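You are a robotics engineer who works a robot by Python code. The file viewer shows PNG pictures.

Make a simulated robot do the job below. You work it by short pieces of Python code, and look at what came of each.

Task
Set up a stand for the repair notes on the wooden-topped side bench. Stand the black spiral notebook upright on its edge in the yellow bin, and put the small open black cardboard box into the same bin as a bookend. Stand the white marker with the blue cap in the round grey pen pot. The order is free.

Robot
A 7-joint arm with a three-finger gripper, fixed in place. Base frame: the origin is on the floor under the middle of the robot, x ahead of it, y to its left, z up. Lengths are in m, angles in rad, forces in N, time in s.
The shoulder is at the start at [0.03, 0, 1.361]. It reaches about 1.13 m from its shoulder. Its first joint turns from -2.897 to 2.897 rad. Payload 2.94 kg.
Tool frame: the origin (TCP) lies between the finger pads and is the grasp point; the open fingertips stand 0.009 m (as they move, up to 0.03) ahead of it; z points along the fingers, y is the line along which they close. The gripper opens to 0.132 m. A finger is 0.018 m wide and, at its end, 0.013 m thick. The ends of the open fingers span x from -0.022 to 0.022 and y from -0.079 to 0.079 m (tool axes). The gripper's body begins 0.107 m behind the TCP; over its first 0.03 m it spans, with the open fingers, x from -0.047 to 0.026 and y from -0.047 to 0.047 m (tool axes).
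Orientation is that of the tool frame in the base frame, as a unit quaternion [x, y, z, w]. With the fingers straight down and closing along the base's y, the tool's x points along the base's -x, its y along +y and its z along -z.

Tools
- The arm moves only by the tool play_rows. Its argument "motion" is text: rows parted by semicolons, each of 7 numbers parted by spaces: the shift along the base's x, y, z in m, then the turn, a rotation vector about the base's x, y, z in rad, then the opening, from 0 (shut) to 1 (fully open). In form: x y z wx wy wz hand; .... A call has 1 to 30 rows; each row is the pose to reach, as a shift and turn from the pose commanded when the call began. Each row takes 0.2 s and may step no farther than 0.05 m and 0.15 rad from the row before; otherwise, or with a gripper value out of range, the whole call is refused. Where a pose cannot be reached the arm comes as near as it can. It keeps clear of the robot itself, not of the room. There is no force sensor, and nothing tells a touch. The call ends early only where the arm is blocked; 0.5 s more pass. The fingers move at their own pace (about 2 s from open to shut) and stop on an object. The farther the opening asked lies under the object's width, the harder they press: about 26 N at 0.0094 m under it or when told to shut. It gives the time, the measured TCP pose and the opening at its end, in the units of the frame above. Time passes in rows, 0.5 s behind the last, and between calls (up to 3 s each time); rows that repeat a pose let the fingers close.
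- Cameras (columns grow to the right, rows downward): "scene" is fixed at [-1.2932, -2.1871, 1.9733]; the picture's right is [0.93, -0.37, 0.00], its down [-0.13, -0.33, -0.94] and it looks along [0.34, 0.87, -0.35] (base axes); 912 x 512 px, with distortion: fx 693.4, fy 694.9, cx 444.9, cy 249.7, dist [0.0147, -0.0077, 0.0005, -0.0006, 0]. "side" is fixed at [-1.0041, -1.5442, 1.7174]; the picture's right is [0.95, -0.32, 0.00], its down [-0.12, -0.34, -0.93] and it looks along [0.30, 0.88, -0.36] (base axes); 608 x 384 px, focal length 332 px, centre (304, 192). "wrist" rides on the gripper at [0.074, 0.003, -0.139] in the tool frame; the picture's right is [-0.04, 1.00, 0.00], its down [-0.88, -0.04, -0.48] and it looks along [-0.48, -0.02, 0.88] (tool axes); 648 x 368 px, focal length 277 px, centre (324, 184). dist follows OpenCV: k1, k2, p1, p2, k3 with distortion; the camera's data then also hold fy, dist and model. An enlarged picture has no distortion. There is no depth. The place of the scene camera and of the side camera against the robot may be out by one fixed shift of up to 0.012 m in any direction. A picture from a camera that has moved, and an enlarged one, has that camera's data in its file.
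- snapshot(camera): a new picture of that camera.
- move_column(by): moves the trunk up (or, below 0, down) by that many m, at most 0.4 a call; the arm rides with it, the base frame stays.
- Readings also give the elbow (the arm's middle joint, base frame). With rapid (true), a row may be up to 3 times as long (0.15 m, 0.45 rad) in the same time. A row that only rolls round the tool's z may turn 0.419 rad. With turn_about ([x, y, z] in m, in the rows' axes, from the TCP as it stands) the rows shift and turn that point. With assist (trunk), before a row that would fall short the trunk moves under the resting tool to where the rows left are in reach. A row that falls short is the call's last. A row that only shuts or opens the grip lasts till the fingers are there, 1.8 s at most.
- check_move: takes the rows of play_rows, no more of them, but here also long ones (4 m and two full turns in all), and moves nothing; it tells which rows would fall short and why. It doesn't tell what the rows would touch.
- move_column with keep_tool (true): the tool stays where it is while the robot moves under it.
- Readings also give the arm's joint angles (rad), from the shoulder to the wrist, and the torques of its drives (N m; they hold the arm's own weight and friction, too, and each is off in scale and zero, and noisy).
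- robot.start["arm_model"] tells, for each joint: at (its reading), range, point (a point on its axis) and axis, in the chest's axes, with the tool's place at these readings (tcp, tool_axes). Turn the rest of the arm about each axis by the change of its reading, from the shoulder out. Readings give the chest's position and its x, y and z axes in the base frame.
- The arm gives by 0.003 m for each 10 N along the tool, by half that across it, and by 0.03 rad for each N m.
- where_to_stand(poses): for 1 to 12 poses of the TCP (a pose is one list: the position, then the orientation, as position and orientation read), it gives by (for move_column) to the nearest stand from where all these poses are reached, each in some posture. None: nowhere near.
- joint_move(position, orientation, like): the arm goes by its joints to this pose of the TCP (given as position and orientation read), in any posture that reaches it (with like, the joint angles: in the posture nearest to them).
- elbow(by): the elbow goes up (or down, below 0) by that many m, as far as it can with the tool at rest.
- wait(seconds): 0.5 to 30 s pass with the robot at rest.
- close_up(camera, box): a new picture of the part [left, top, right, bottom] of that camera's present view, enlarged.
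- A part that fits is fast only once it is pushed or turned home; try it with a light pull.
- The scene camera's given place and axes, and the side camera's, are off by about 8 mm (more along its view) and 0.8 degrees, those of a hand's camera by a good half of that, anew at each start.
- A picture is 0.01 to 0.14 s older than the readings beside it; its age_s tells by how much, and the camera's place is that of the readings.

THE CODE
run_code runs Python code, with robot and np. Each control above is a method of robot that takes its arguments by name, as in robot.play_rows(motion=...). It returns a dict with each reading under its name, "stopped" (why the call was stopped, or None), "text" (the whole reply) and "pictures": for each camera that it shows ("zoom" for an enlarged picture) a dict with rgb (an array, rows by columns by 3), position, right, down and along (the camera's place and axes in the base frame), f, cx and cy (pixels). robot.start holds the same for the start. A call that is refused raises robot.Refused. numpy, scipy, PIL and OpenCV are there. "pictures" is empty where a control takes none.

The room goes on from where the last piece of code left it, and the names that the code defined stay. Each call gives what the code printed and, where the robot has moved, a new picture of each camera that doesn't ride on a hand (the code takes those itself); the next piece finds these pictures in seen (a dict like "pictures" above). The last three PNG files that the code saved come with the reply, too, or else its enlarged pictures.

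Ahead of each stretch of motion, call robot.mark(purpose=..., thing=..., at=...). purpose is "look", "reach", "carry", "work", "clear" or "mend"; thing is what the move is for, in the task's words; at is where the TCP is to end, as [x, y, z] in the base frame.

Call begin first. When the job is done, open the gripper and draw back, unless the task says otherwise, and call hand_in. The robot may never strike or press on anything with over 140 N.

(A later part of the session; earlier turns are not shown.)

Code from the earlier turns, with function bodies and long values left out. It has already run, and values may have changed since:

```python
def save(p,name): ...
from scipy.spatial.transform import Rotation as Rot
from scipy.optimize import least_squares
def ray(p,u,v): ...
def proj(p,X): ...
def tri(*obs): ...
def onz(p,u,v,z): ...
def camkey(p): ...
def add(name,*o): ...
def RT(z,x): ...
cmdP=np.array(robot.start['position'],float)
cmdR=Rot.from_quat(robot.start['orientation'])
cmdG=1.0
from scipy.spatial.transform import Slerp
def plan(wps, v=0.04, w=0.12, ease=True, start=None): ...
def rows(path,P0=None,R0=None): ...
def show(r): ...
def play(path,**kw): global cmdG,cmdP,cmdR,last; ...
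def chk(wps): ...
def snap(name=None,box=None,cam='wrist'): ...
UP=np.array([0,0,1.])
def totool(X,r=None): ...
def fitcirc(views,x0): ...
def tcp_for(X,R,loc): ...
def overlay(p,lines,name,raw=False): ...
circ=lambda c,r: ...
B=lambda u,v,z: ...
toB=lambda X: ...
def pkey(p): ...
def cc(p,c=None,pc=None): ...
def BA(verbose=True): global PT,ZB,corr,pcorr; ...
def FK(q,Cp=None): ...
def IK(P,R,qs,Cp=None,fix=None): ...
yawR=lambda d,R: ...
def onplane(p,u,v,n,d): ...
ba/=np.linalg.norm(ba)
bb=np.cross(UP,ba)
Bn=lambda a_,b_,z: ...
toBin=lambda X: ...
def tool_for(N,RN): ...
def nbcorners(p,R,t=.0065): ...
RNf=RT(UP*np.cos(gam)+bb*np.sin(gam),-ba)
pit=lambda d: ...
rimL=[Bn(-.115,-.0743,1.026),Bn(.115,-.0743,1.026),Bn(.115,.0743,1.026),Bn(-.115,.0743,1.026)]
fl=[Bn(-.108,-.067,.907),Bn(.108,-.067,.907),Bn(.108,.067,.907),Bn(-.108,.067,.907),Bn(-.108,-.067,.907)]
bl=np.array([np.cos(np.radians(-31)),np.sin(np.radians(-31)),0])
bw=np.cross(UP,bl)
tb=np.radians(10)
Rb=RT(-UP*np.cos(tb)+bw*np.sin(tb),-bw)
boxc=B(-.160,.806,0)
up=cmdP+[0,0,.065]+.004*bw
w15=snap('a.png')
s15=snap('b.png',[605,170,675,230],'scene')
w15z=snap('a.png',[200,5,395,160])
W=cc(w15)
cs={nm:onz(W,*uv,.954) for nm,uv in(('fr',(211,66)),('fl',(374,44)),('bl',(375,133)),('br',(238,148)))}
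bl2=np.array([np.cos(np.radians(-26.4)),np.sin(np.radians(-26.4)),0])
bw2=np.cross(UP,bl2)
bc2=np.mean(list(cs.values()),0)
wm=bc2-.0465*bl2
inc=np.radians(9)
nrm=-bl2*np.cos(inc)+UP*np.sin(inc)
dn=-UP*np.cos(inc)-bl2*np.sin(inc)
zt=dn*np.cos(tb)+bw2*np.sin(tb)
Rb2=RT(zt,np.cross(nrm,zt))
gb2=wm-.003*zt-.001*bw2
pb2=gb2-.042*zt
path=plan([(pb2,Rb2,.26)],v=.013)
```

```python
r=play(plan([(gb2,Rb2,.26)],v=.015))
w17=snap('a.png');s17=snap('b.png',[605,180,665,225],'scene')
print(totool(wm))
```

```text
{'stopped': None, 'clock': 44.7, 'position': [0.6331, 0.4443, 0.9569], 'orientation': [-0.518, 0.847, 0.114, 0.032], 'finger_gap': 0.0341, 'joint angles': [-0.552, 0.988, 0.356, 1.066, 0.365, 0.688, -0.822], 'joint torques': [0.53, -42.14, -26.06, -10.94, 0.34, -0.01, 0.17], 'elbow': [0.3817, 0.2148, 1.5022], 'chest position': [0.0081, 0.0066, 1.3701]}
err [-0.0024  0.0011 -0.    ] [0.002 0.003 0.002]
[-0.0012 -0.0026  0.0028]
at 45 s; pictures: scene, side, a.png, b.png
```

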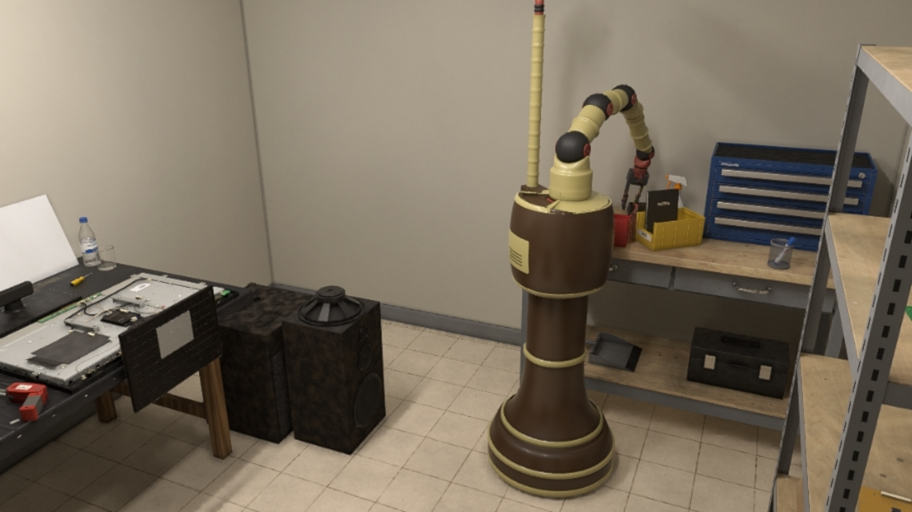

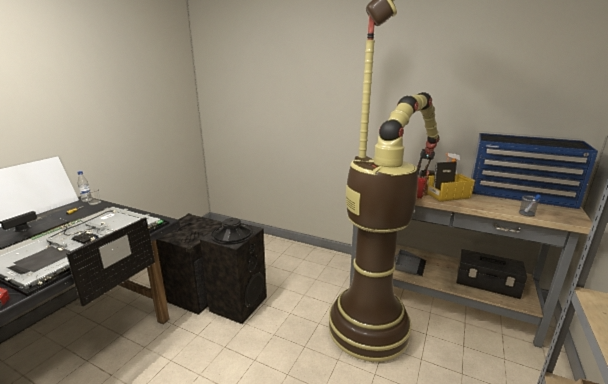

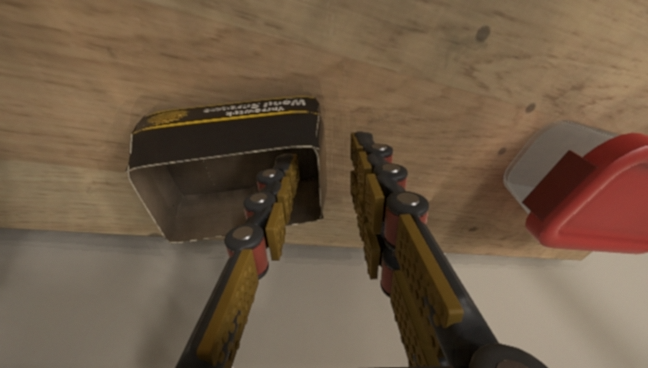

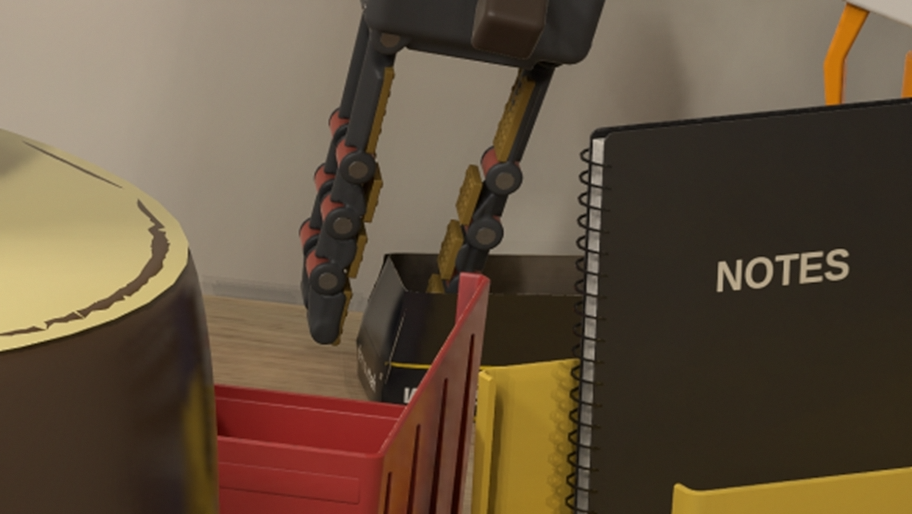

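```python
r=play([(gb2,Rb2,0.)])
w18=snap('a.png');s18=snap('b.png',[605,180,665,225],'scene')
```

```text
{'stopped': None, 'clock': 45.9, 'position': [0.6331, 0.4446, 0.9558], 'orientation': [-0.516, 0.848, 0.118, 0.029], 'finger_gap': 0.0028, 'joint angles': [-0.55, 0.995, 0.353, 1.061, 0.374, 0.703, -0.829], 'joint torques': [2.4, -42.76, -26.54, -11.73, 0.01, -0.67, 0.03], 'elbow': [0.3862, 0.2159, 1.5003], 'chest position': [0.0075, 0.0066, 1.3704]}
err [-0.0024  0.0014 -0.0011] [ 0.006  0.013 -0.002]
at 46 s; pictures: scene, side, a.png, b.png
```

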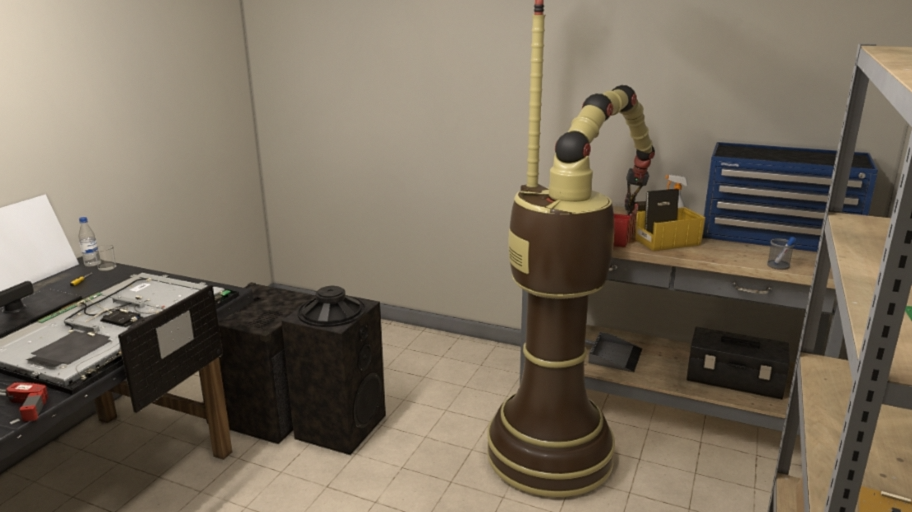

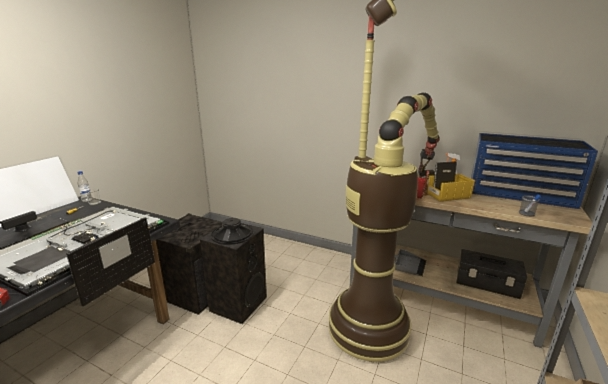

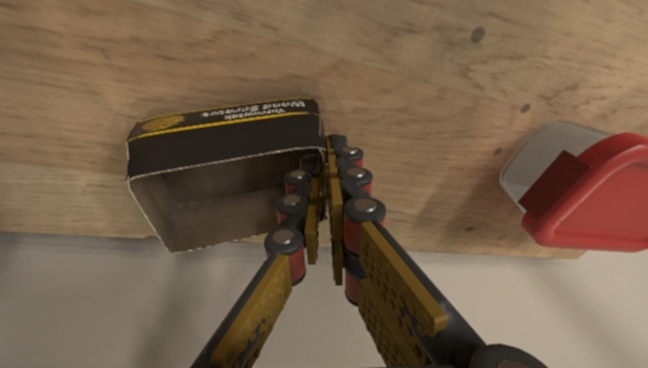

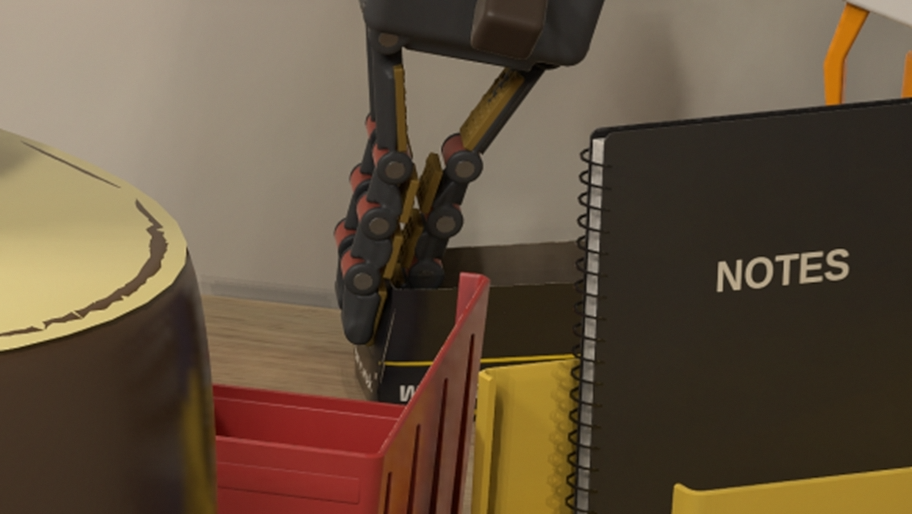

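```python
w18z=snap('a.png',[115,85,345,265])
BM={'tfr':[.0462,-.0275,.0505],'tfl':[-.0465,-.0275,.0505],'tbl':[-.047,.0273,.0505],'tbr':[.0473,.0275,.0505],'yl':[-.0516,-.0328,.022],'yr':[.0515,-.0329,.022]}
RB0=RT(UP,bl2);PB0=np.r_[bc2[:2],ZB]
def fitbox(obs,P0,R0):
    def res(x):
        R=Rot.from_rotvec(x[3:])*R0
        return np.concatenate([(proj(cc(p),P0+x[:3]+R.apply(BM[n]))-[u,v])/max(1.,p['f']*(.002 if camkey(p)=='wrist' else .0006)) for p,n,u,v in obs]+[x[:3]/.02,x[3:]/.2])
    s=least_squares(res,np.zeros(6));print('res',np.abs(s.fun).max().round(2),s.x.round(4));return P0+s.x[:3],Rot.from_rotvec(s.x[3:])*R0
for n in BM: print(n,proj(cc(w18z),PB0+RB0.apply(BM[n])).round(0),proj(cc(s18),PB0+RB0.apply(BM[n])).round(0),proj(cc(w17),PB0+RB0.apply(BM[n])).round(0))
```

```text
tfr [100. 174.] [637. 299.] [127. 169.]
tfl [492. 123.] [407. 295.] [316. 145.]
tbl [505. 275.] [385. 255.] [322. 219.]
tbr [189. 326.] [615. 259.] [169. 243.]
yl [494.  56.] [390. 364.] [317. 112.]
yr [111.  99.] [645. 369.] [132. 133.]
at 46 s; pictures: a.png
```

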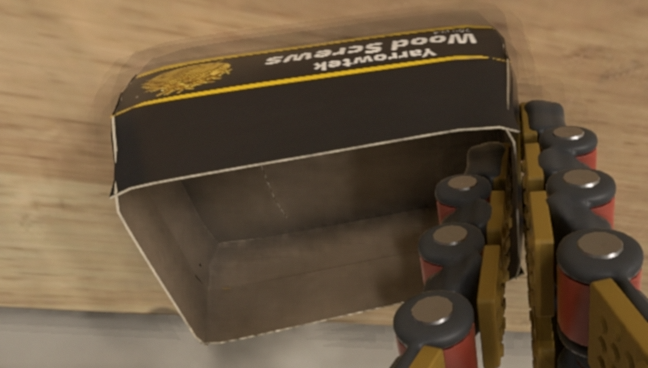

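```python
PB,RB=fitbox([(w18z,'tfr',115,193),(w18z,'tfl',514,128),(w18z,'tbr',205,343),(w18z,'yl',505,57),(w18z,'yr',116,115),(w18z,'tbl',520,274),(s18,'tfl',392,291),(s18,'yl',385,362)],PB0,RB0)
Pm=np.array(last['position']);Rm=Rot.from_quat(last['orientation'])
Bloc=Rm.inv().apply(PB-Pm);RBloc=Rm.inv()*RB
print(RB.as_matrix().round(3),Bloc)
def tool_box(P,R):
    Rt=R*RBloc.inv();return P-Rt.apply(Bloc),Rt
def boxcorn(p,R):
    return p+R.apply(Bloc)+(R*RBloc).apply([[x,y,z] for z in(0,.051) for x in(-.055,.055) for y in(-.034,.034)])
RBf=RT(UP,ba)
Pab,Rbf=tool_box(Bn(0,-.004,1.05),RBf);print(Pab,Rbf.as_matrix().round(3))
s_=Slerp([0,1],Rot.concatenate([cmdR,Rbf]))
path=plan([(cmdP+[-.004,-.004,.05],s_(.05),0),([.565,.31,1.17],s_(.45),0),([.53,.16,1.21],s_(.8),0),(Pab+[0,0,.04]+.006*bb,Rbf,0),(Pab,Rbf,0)])
print(len(path),robot.check_move(motion=rows(path))['text'])
for p,R,_ in path:
    c=boxcorn(p,R);cb=np.array([toBin(x) for x in c])
    print(p.round(3),'b',cb[:,1].min(),cb[:,1].max(),'zmin',cb[:,2].min(),'nozzle',np.linalg.norm(c-[.717,.303,1.114],axis=1).min().round(3))
```

```text
res 1.06 [-0.0015  0.001   0.0036 -0.0511 -0.0514 -0.0011]
[[ 0.893  0.446 -0.051]
 [-0.444  0.895  0.051]
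 [ 0.069 -0.023  0.997]] [ 0.00537693 -0.05467056  0.03995537]
[0.51980212 0.0622073  1.10206481] [[-0.14  -0.967 -0.213]
 [-0.972  0.093  0.218]
 [-0.191  0.237 -0.952]]
15 every row is in reach
[0.635 0.443 0.972] b 0.3174 0.4217 zmin 0.9183 nozzle 0.151
[0.631 0.439 1.01 ] b 0.3144 0.4174 zmin 0.9565 nozzle 0.117
[0.622 0.426 1.049] b 0.3037 0.4041 zmin 0.9952 nozzle 0.082
[0.609 0.404 1.087] b 0.2826 0.3804 zmin 1.0331 nozzle 0.05
[0.593 0.375 1.121] b 0.2547 0.3497 zmin 1.0678 nozzle 0.045
[0.578 0.342 1.15 ] b 0.2234 0.3157 zmin 1.0967 nozzle 0.053
[0.565 0.309 1.17 ] b 0.1923 0.2817 zmin 1.1173 nozzle 0.047
[0.554 0.272 1.186] b 0.1578 0.2437 zmin 1.1331 nozzle 0.065
[0.543 0.229 1.199] b 0.1176 0.1999 zmin 1.1467 nozzle 0.098
[0.534 0.186 1.208] b 0.077 0.1557 zmin 1.1555 nozzle 0.135
[0.528 0.147 1.208] b 0.0403 0.1154 zmin 1.1558 nozzle 0.166
[0.524 0.104 1.187] b 0.0007 0.0728 zmin 1.1344 nozzle 0.199
[0.521 0.073 1.153] b -0.0282 0.0408 zmin 1.1007 nozzle 0.225
[0.52  0.063 1.118] b -0.037 0.031 zmin 1.0656 nozzle 0.233
[0.52  0.062 1.102] b -0.038 0.03 zmin 1.05 nozzle 0.235
at 46 s; pictures: scene, side
```

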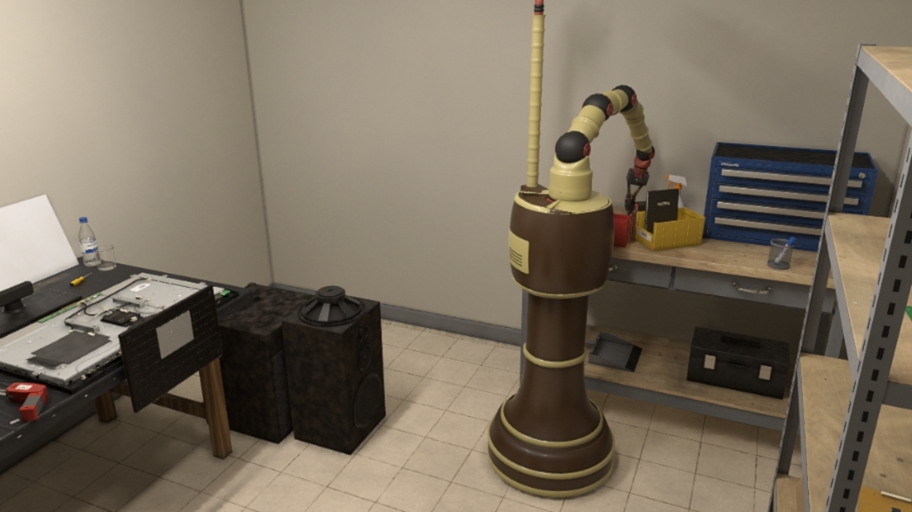

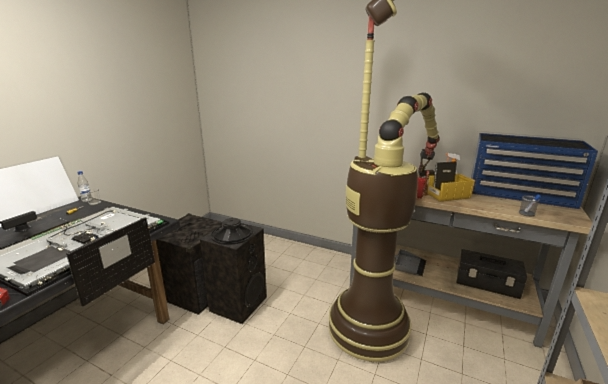

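```python
path=plan([(cmdP+[-.008,-.002,.05],s_(.05),0),([.55,.32,1.17],s_(.45),0),([.525,.16,1.215],s_(.8),0),([.52,.068,1.185],Rbf,0),(Pab,Rbf,0)])
ok=True
for p,R,_ in path:
    c=boxcorn(p,R);cb=np.array([toBin(x) for x in c])
    print(p.round(3),'b',cb[:,1].min(),cb[:,1].max(),'zmin',cb[:,2].min(),'nozzle',np.linalg.norm(c-[.717,.303,1.114],axis=1).min().round(3))
    if cb[:,1].min()<.095 and cb[:,1].max()>.048 and cb[:,2].min()<1.138: ok=False
t=robot.check_move(motion=rows(path))['text'];print(ok,t)
if ok and t.startswith('every'):
    robot.mark(purpose='carry',thing='small open black cardboard box',at=tool_box(Bn(0,.011,.907),RBf)[0].tolist())
    r=play(path)
    w19=snap('a.png');s19=snap('b.png',[625,160,715,250],'scene');w19z=snap('c.png',[115,85,345,265])
```

```text
[0.634 0.443 0.971] b 0.3176 0.4219 zmin 0.917 nozzle 0.152
[0.628 0.441 1.006] b 0.3164 0.4196 zmin 0.9525 nozzle 0.122
[0.617 0.433 1.041] b 0.3098 0.4107 zmin 0.9879 nozzle 0.093
[0.602 0.416 1.076] b 0.2935 0.392 zmin 1.023 nozzle 0.067
[0.585 0.392 1.109] b 0.2703 0.3662 zmin 1.056 nozzle 0.057
[0.568 0.364 1.138] b 0.2431 0.3365 zmin 1.0851 nozzle 0.068
[0.555 0.334 1.161] b 0.2149 0.3057 zmin 1.1082 nozzle 0.065
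[0.546 0.305 1.178] b 0.1873 0.2752 zmin 1.1248 nozzle 0.067
[0.539 0.269 1.193] b 0.154 0.2389 zmin 1.1397 nozzle 0.082
[0.532 0.229 1.205] b 0.1167 0.1984 zmin 1.1523 nozzle 0.108
[0.528 0.188 1.213] b 0.0786 0.1571 zmin 1.1605 nozzle 0.139
[0.524 0.149 1.214] b 0.0418 0.117 zmin 1.162 nozzle 0.169
[0.522 0.101 1.205] b -0.0025 0.0695 zmin 1.1527 nozzle 0.205
[0.52  0.069 1.188] b -0.0312 0.0373 zmin 1.1359 nozzle 0.229
[0.52  0.064 1.16 ] b -0.0358 0.0322 zmin 1.1083 nozzle 0.232
[0.52  0.062 1.119] b -0.0378 0.0302 zmin 1.0671 nozzle 0.234
[0.52  0.062 1.102] b -0.038 0.03 zmin 1.05 nozzle 0.235
True every row is in reach
{'stopped': None, 'clock': 50.5, 'position': [0.5198, 0.0637, 1.1038], 'orientation': [-0.656, 0.739, 0.152, -0.01], 'finger_gap': 0.0028, 'joint angles': [-0.01, 0.353, 0.557, 1.655, 0.3, 0.815, -1.674], 'joint torques': [1.31, -31.88, -24.34, -9.92, 0.44, 0.82, 0.04], 'elbow': [0.3097, 0.0031, 1.6849], 'chest position': [0.0069, 0.0014, 1.3702]}
err [-0.      0.0015  0.0017] [-0.006  0.001  0.001]
at 50 s; pictures: scene, side, a.png, b.png, c.png
```

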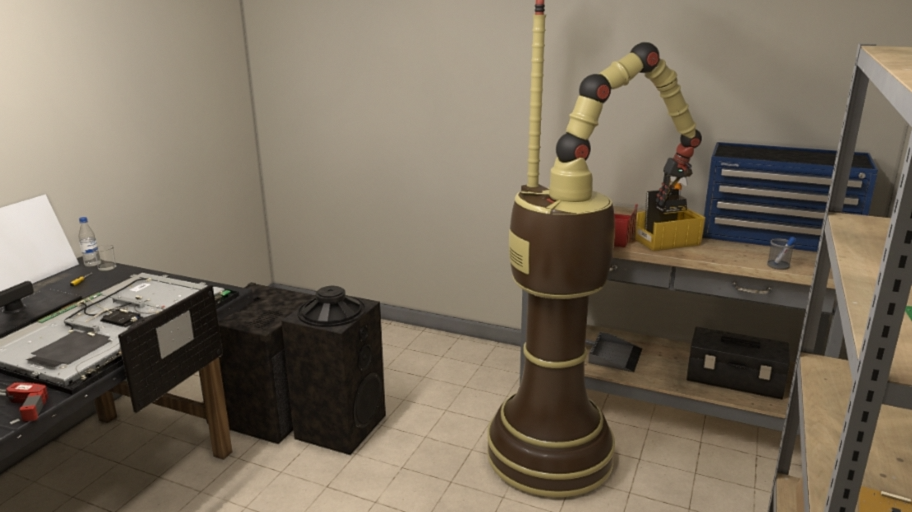

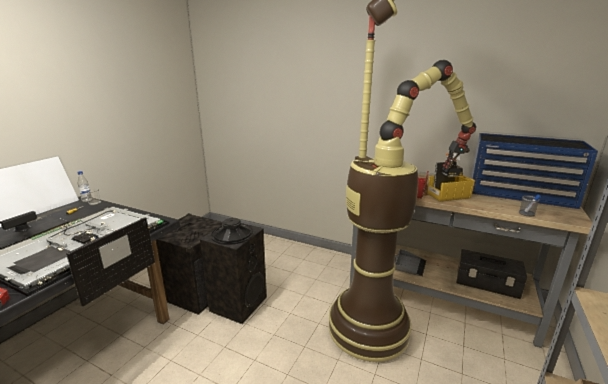

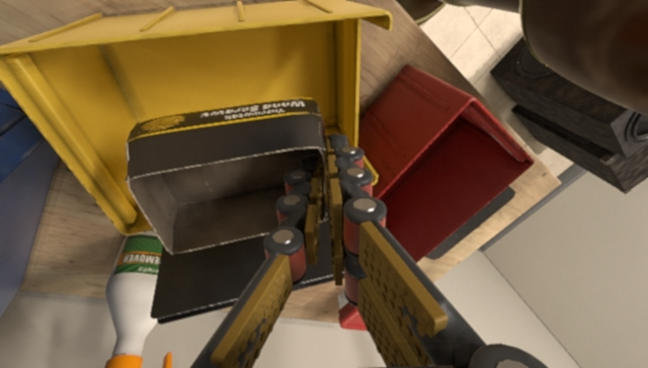

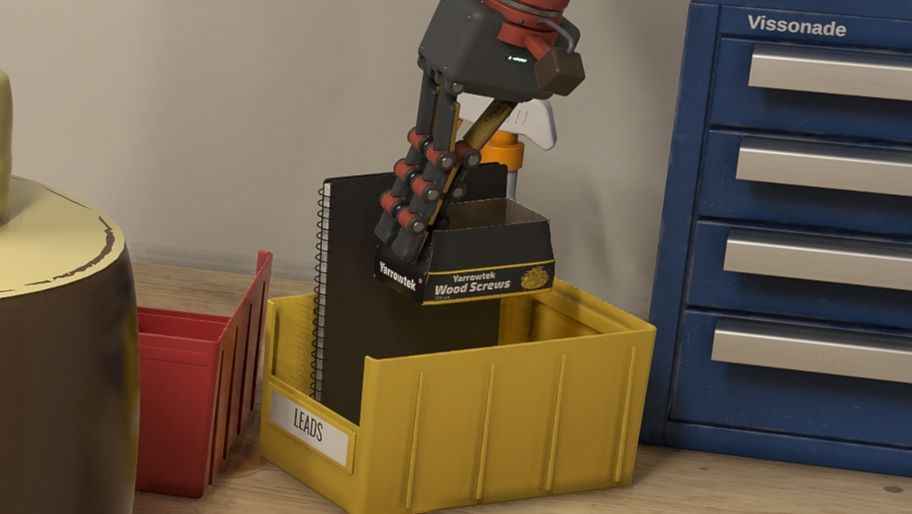

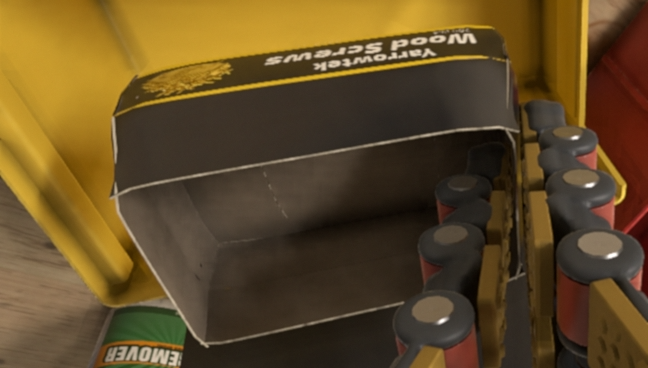

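```python
s19z=snap('a.png',[650,188,700,228],'scene')
Pm=np.array(last['position']);Rm=Rot.from_quat(last['orientation'])
PB,RB=Pm+Rm.apply(Bloc),Rm*RBloc
k=lambda *ns:[PB+RB.apply(BM[n]) for n in ns]
base=PB+RB.apply([[-.0543,.034,0],[-.0543,-.033,0],[.0521,-.033,0]])
overlay(s19z,[k('tfl','tfr','tbr','tbl','tfl'),k('yl','yr'),base],'a.png')
NP,NR=tool_for(Bn(0,.0505,.9078),RNf);cN=nbcorners(NP,NR,t=.005)
overlay(w19,[cN[[1,3,7,5,1]],rimL,fl],'b.png')
for nm,o in(('nb top back-right',[(w19,153,317),(s19,506,165)]),):
    X=tri(*[(cc(p),u,v) for p,u,v in o]);print(nm,X,toBin(X[0]))
print(toBin(PB),RB.as_matrix().round(3))
```

```text
nb top back-right (array([0.6382, 0.1186, 1.1163]), [0.0003, 0.0003]) [0.0687 0.0611 1.1163]
[-2.0000e-04 -2.8000e-03  1.0517e+00] [[ 0.995  0.098  0.001]
 [-0.098  0.995  0.006]
 [-0.    -0.006  1.   ]]
at 50 s; pictures: a.png, b.png
```

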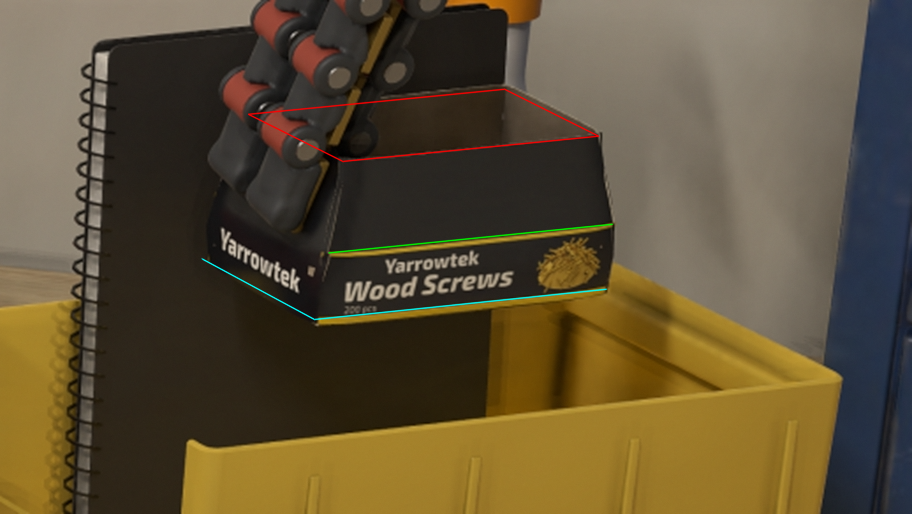

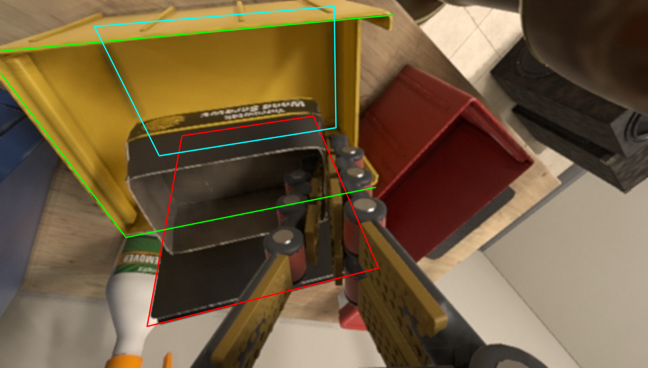

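```python
w19n=snap(None,[135,240,255,340]);overlay(w19n,[cN[[1,3,7,5,1]],cN[[4,6]]],'a.png')
s19n=snap(None,[635,180,700,240],'scene');overlay(s19n,[cN[[1,3,7,5,1]],cN[[0,2,6,4]]],'b.png')
w19m=snap(None,[270,235,390,320]);overlay(w19m,[cN[[1,3,7,5,1]],cN[[4,6]]],'c.png')
```

```text
at 50 s; pictures: a.png, b.png, c.png
```

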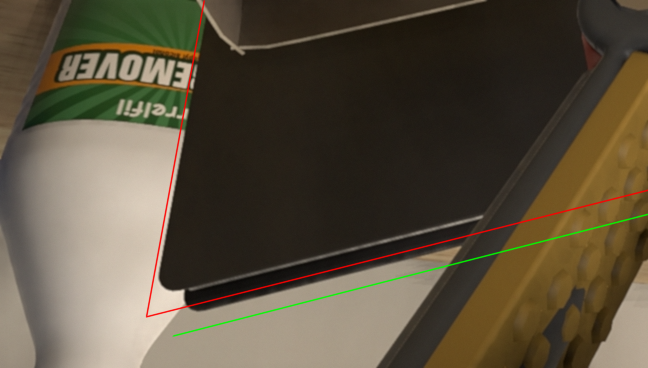

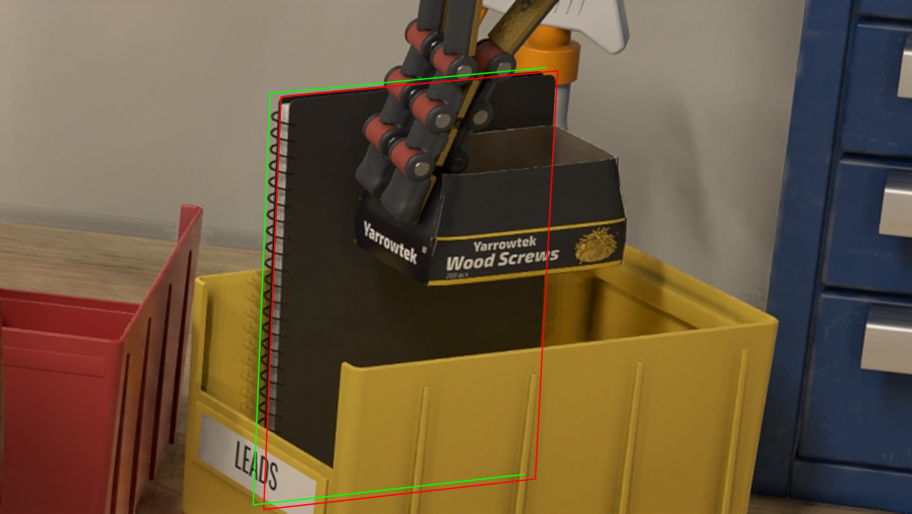

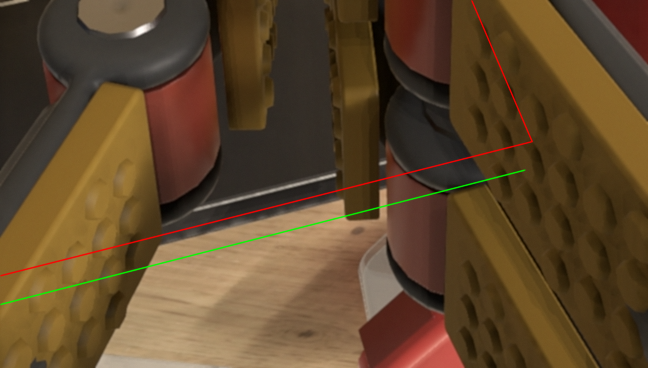

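```python
P1=tool_box(Bn(-.001,-.001,.925),RBf)[0];P2=tool_box(Bn(-.001,.005,.9095),RBf)[0];P3=tool_box(Bn(-.001,.0135,.9065),RBf)[0]
pa=plan([(P1,Rbf,0)],v=.028,ease=False)
pb_=plan([(P2,Rbf,0),(P3,Rbf,0)],v=.007,start=(P1,Rbf,0),ease=False)
r=play(pa+pb_)
Pm=np.array(r['position']);Rm=Rot.from_quat(r['orientation']);print(toBin(Pm+Rm.apply(Bloc)))
w20=snap('a.png');s20=snap(None,[635,180,700,240],'scene');overlay(s20,[cN[[1,3,7,5,1]],cN[[0,2,6,4]],rimL],'b.png');w20z=snap('c.png',[115,85,345,265])
```

```text
{'stopped': None, 'clock': 52.6, 'position': [0.5217, 0.0793, 0.96], 'orientation': [-0.656, 0.739, 0.152, -0.013], 'finger_gap': 0.0028, 'joint angles': [-0.044, 0.597, 0.651, 1.51, 0.377, 0.627, -1.744], 'joint torques': [0.71, -32.46, -20.74, -5.45, 0.55, 0.54, 0.05], 'elbow': [0.3802, 0.0143, 1.5877], 'chest position': [0.0069, 0.0013, 1.3702]}
err [ 0.0012 -0.0004  0.0014] [-0.01   0.005  0.002]
[-0.      0.0127  0.9077]
at 53 s; pictures: scene, side, a.png, b.png, c.png
```

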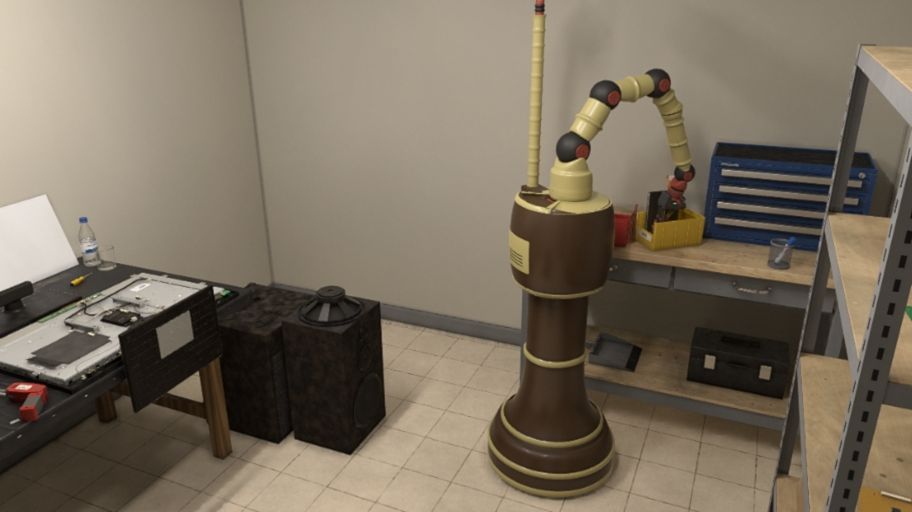

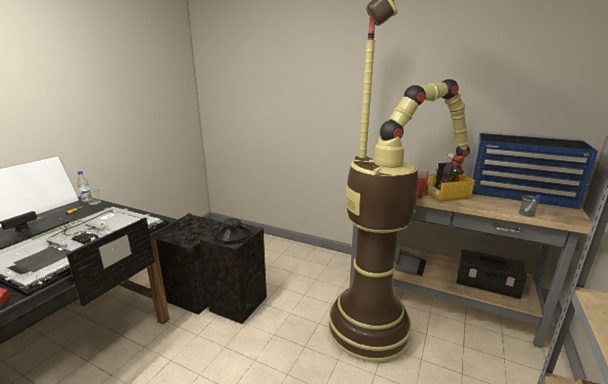

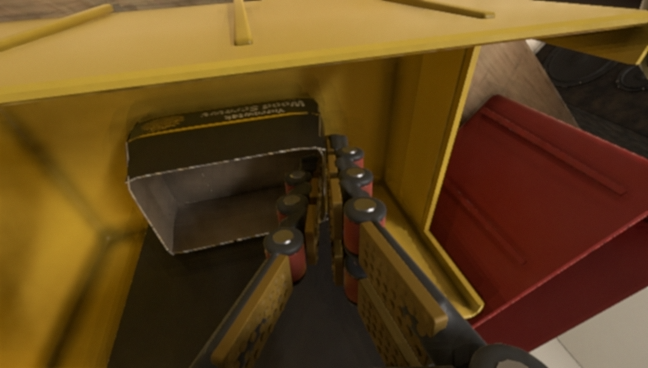

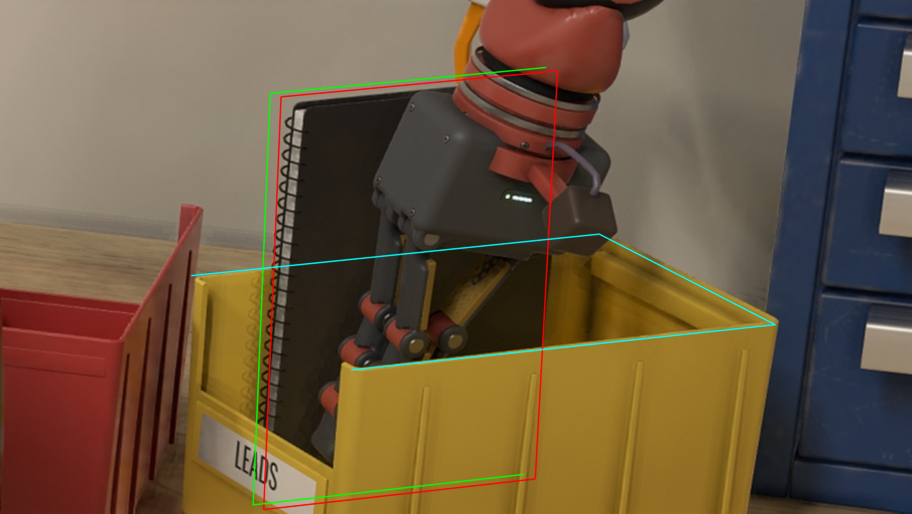

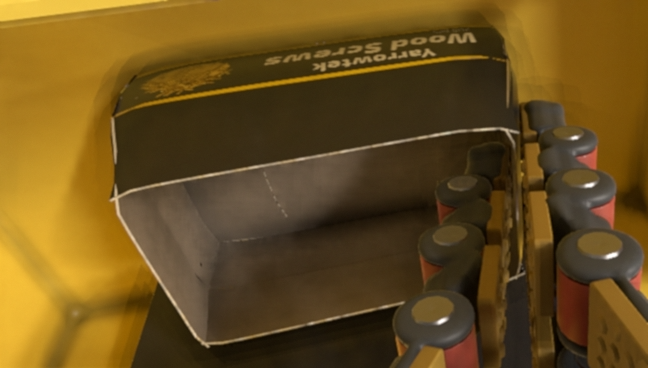

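```python
s20a=snap('a.png',[640,185,670,235],'scene');w20a=snap('b.png',[70,190,250,368]);d20a=snap('c.png',[425,150,470,200],'side')
def nbmodel(bf,lean,da=-.0015):
    RN=RT(UP*np.cos(lean)+bb*np.sin(lean),-ba);N=Bn(da,bf,.907)
    return np.array([N+RN.apply([x,y,z]) for z in(0,.209) for x in(-.0745,.0765) for y in(-.005,.005)])
A_=nbmodel(.0505,np.radians(5.5));B_=nbmodel(.054,0.)
overlay(s20a,[A_[[1,3,7,5,1]],B_[[1,3,7,5,1]]],'a.png');overlay(w20a,[A_[[3,1,5]],B_[[3,1,5]],fl],'b.png');overlay(d20a,[A_[[1,3,7,5,1]],B_[[1,3,7,5,1]]],'c.png')
```

```text
at 53 s; pictures: a.png, b.png, c.png
```

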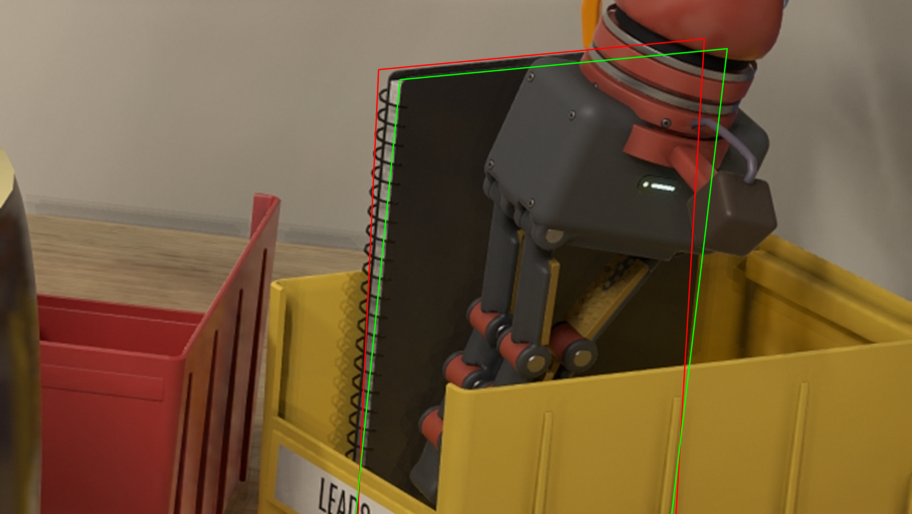

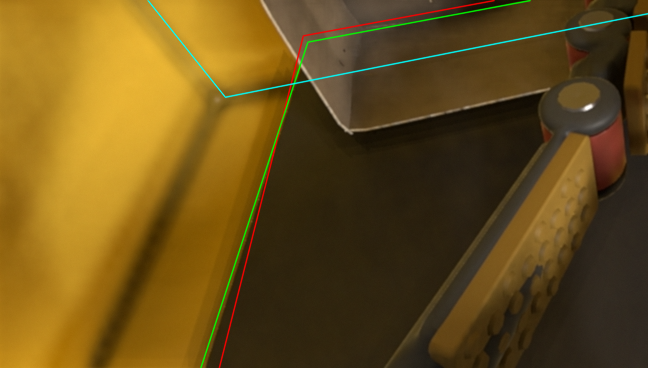

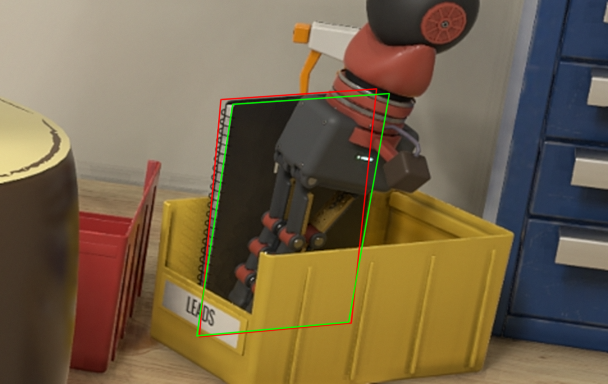

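```python
P4=P3+.0055*bb+[0,0,.0008]
robot.mark(purpose='carry',thing='small open black cardboard box',at=P4.tolist())
r=play([(P3+.0055*bb*f+[0,0,.0008],Rbf,0) for f in(.15,.45,.8,1.)])
Pm=np.array(r['position']);Rm=Rot.from_quat(r['orientation']);print(toBin(Pm+Rm.apply(Bloc)))
s21=snap(None,[640,185,670,235],'scene');w21=snap(None,[70,85,345,368])
C_=nbmodel(.059,0.)
overlay(s21,[B_[[1,3,7,5,1]],C_[[1,3,7,5,1]],rimL],'a.png');overlay(w21,[B_[[3,1,5]],C_[[3,1,5]],fl],'b.png')
```

```text
{'stopped': None, 'clock': 54.1, 'position': [0.5199, 0.0862, 0.9592], 'orientation': [-0.656, 0.739, 0.153, -0.01], 'finger_gap': 0.0028, 'joint angles': [-0.049, 0.595, 0.654, 1.51, 0.393, 0.627, -1.752], 'joint torques': [-0.01, -32.84, -21.66, -6.67, 0.66, 0.61, -0.07], 'elbow': [0.3787, 0.0183, 1.5869], 'chest position': [0.0073, 0.001, 1.3702]}
err [-0.0012  0.001  -0.0002] [-0.005  0.002  0.001]
[-0.0024  0.0197  0.907 ]
at 54 s; pictures: scene, side, a.png, b.png
```

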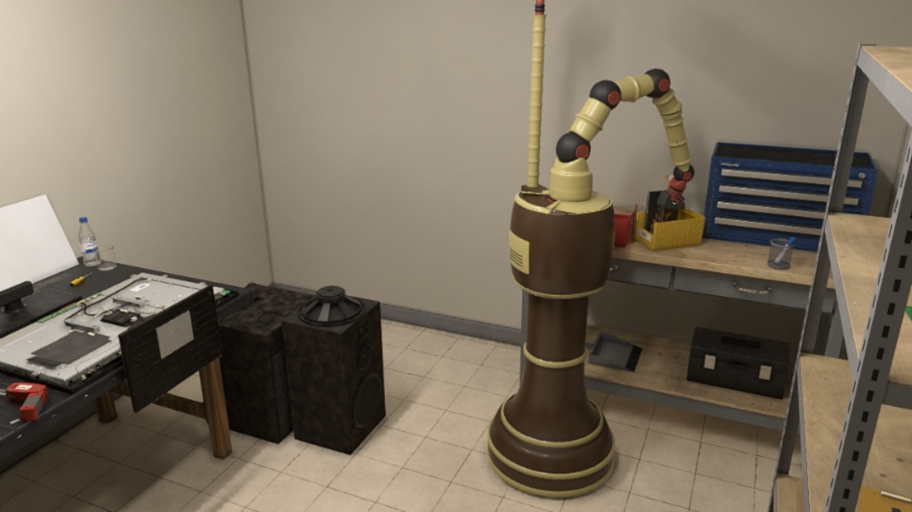

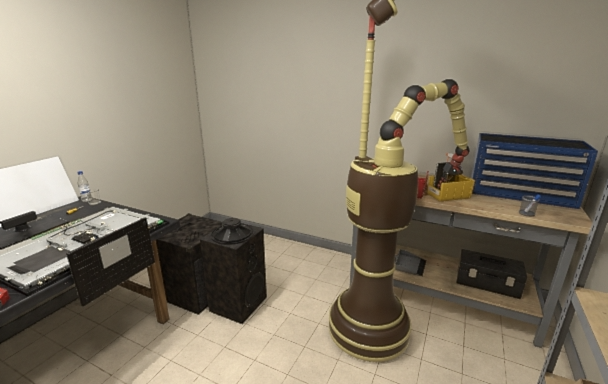

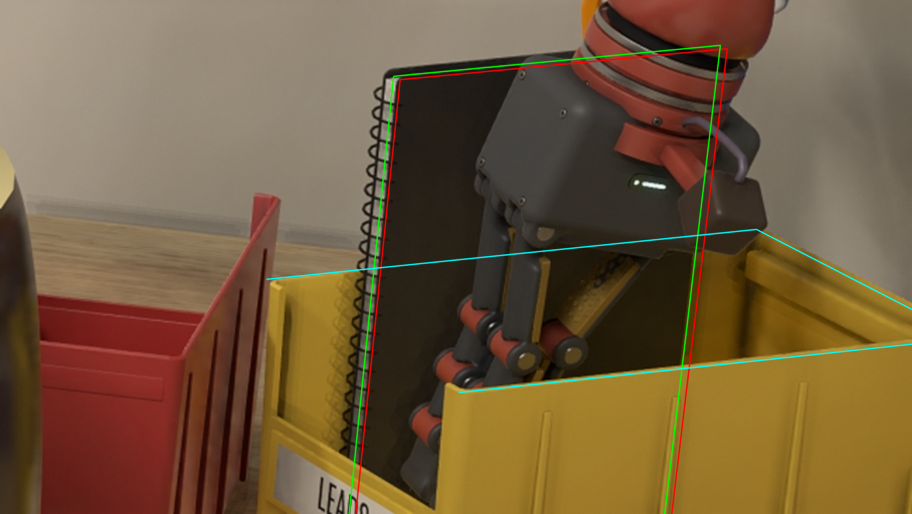

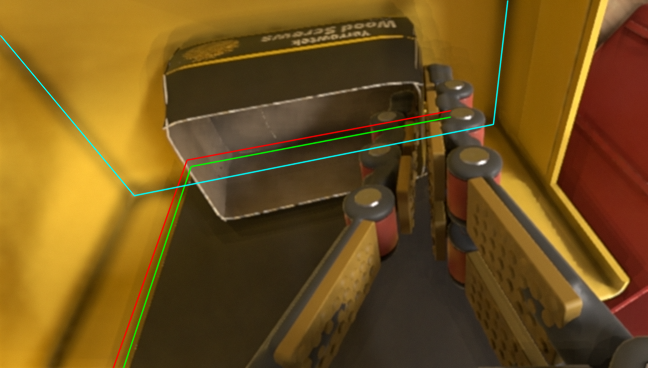

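```python
zt=Rbf.apply([0,0,1]);out=np.array([.50,.02,1.20])
Rout=RT(-UP,Rbf.apply([1,0,0]))
s_=Slerp([0,1],Rot.concatenate([Rbf,Rout]))
path=[(P4,Rbf,.2)]+plan([(P4-.045*zt,Rbf,.2),(np.array([.522,.05,1.09]),s_(.3),.25),(out,Rout,1.)],v=.03,start=(P4,Rbf,.2))
print(len(path),robot.check_move(motion=rows(path))['text'])
robot.mark(purpose='clear',thing='small open black cardboard box',at=out.tolist())
r=play(path)
w22=snap('a.png');s22=snap('b.png',[600,165,810,285],'scene');w22z=snap('c.png',[150,30,420,260])
```

```text
10 every row is in reach
{'stopped': None, 'clock': 57.9, 'position': [0.4959, 0.0213, 1.199], 'orientation': [-0.656, 0.755, -0.001, -0.001], 'finger_gap': 0.1317, 'joint angles': [-0.045, 0.037, 0.553, 1.864, -0.003, 0.684, -1.381], 'joint torques': [0.92, -22.59, -20.46, -9.56, -0.02, 0.04, 0.12], 'elbow': [0.1959, 0.0064, 1.7642], 'chest position': [0.0059, 0.0011, 1.377]}
err [-0.0041  0.0013 -0.001 ] [-0.003  0.     0.003]
at 58 s; pictures: scene, side, a.png, b.png, c.png
```

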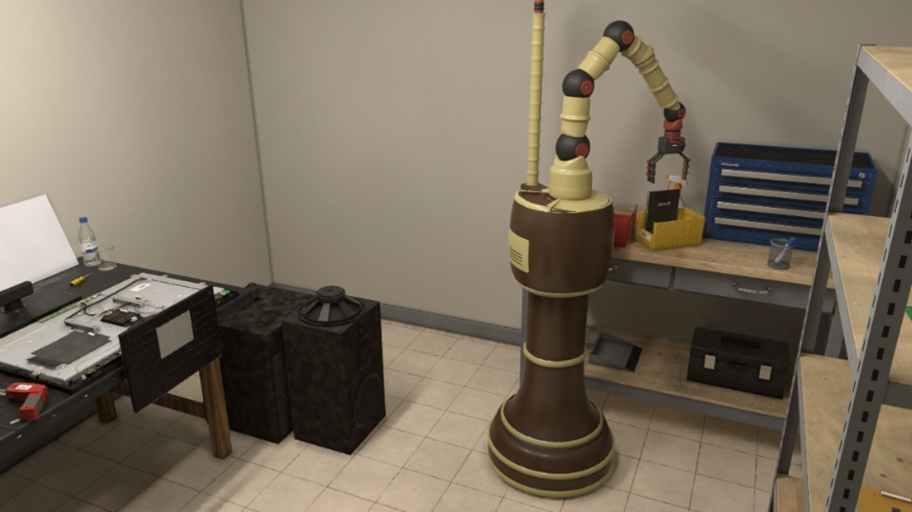

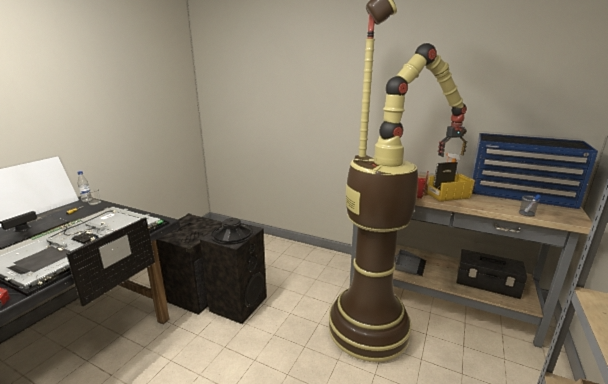

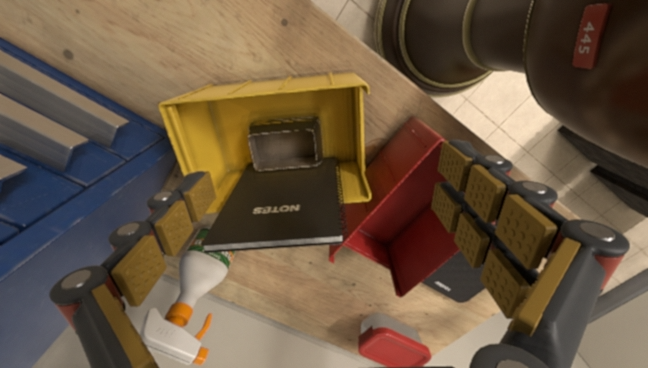

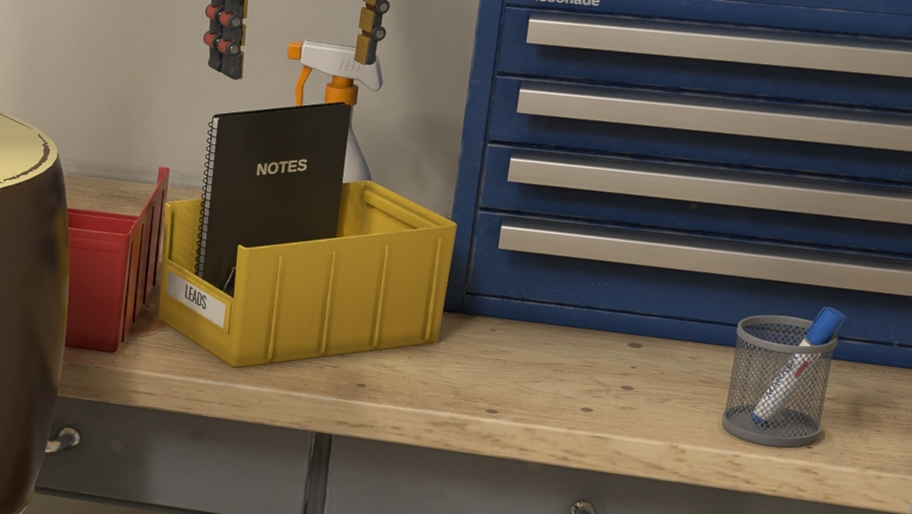

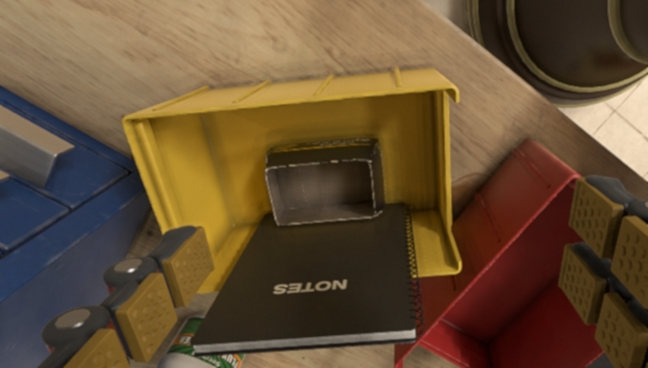

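```python
W=cc(w22z)
for nm,uv,z in(('box tfr',(267,169),.9575),('box tfl',(372,160),.9575),('box tbl',(377,218),.9575),('box tbr',(279,226),.9575),('nb foot R',(266,214),.907),('nb foot L',(404,204),.907),('nb top R',(194,346),1.116),('nb top L',(416,330),1.116)):
    print(nm,toBin(onz(W,*uv,z)))
sA=snap(None,[635,180,700,240],'scene');overlay(sA,[C_[[1,3,7,5,1]],rimL],'a.png')
sB=snap('b.png',[600,165,720,265],'scene')
wz=snap('c.png',[225,105,350,190])
```

```text
box tfr [ 0.0445 -0.0079  0.9575]
box tfl [-0.0491 -0.0083  0.9575]
box tbl [-0.0483  0.0477  0.9575]
box tbr [0.045  0.0483 0.9575]
nb foot R [0.0715 0.0564 0.907 ]
nb foot L [-0.0748  0.0571  0.907 ]
nb top R [0.0675 0.0556 1.116 ]
nb top L [-0.0753  0.0544  1.116 ]
at 58 s; pictures: a.png, b.png, c.png
```

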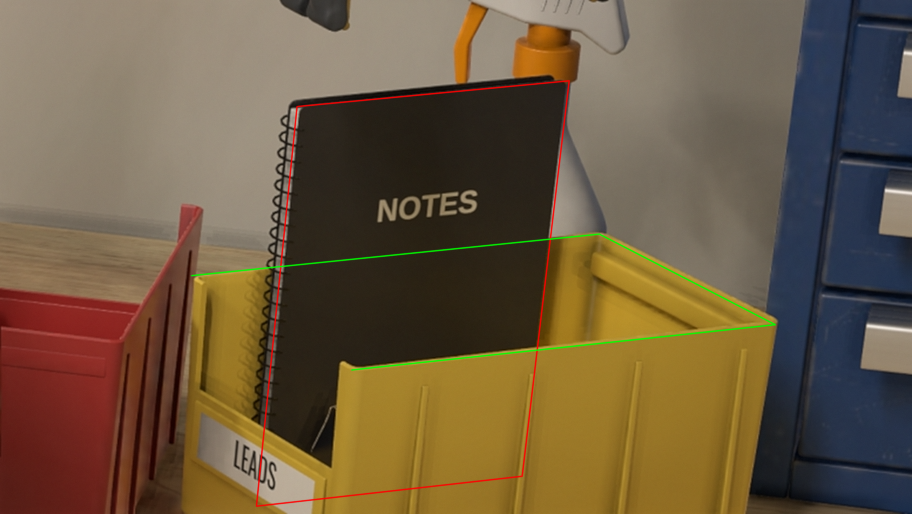

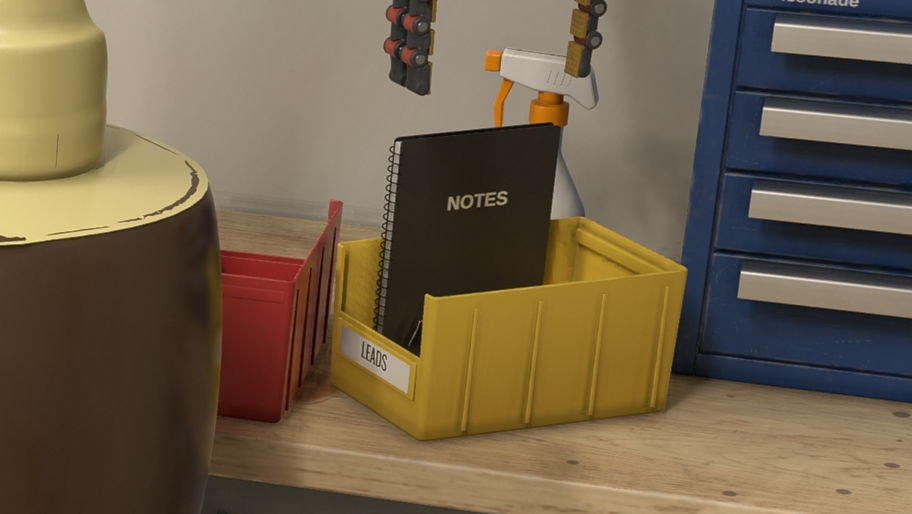

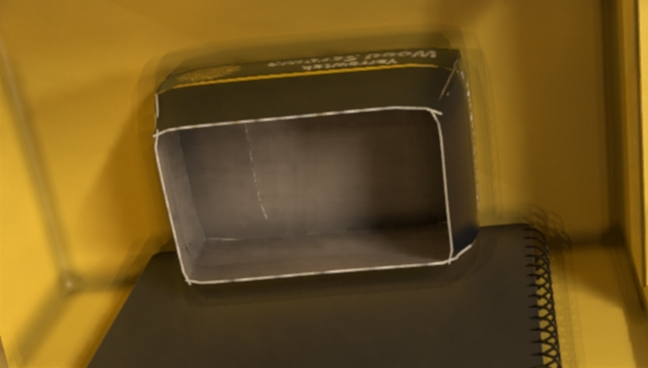

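Request:
hand_in()

```text
Handed in.
```

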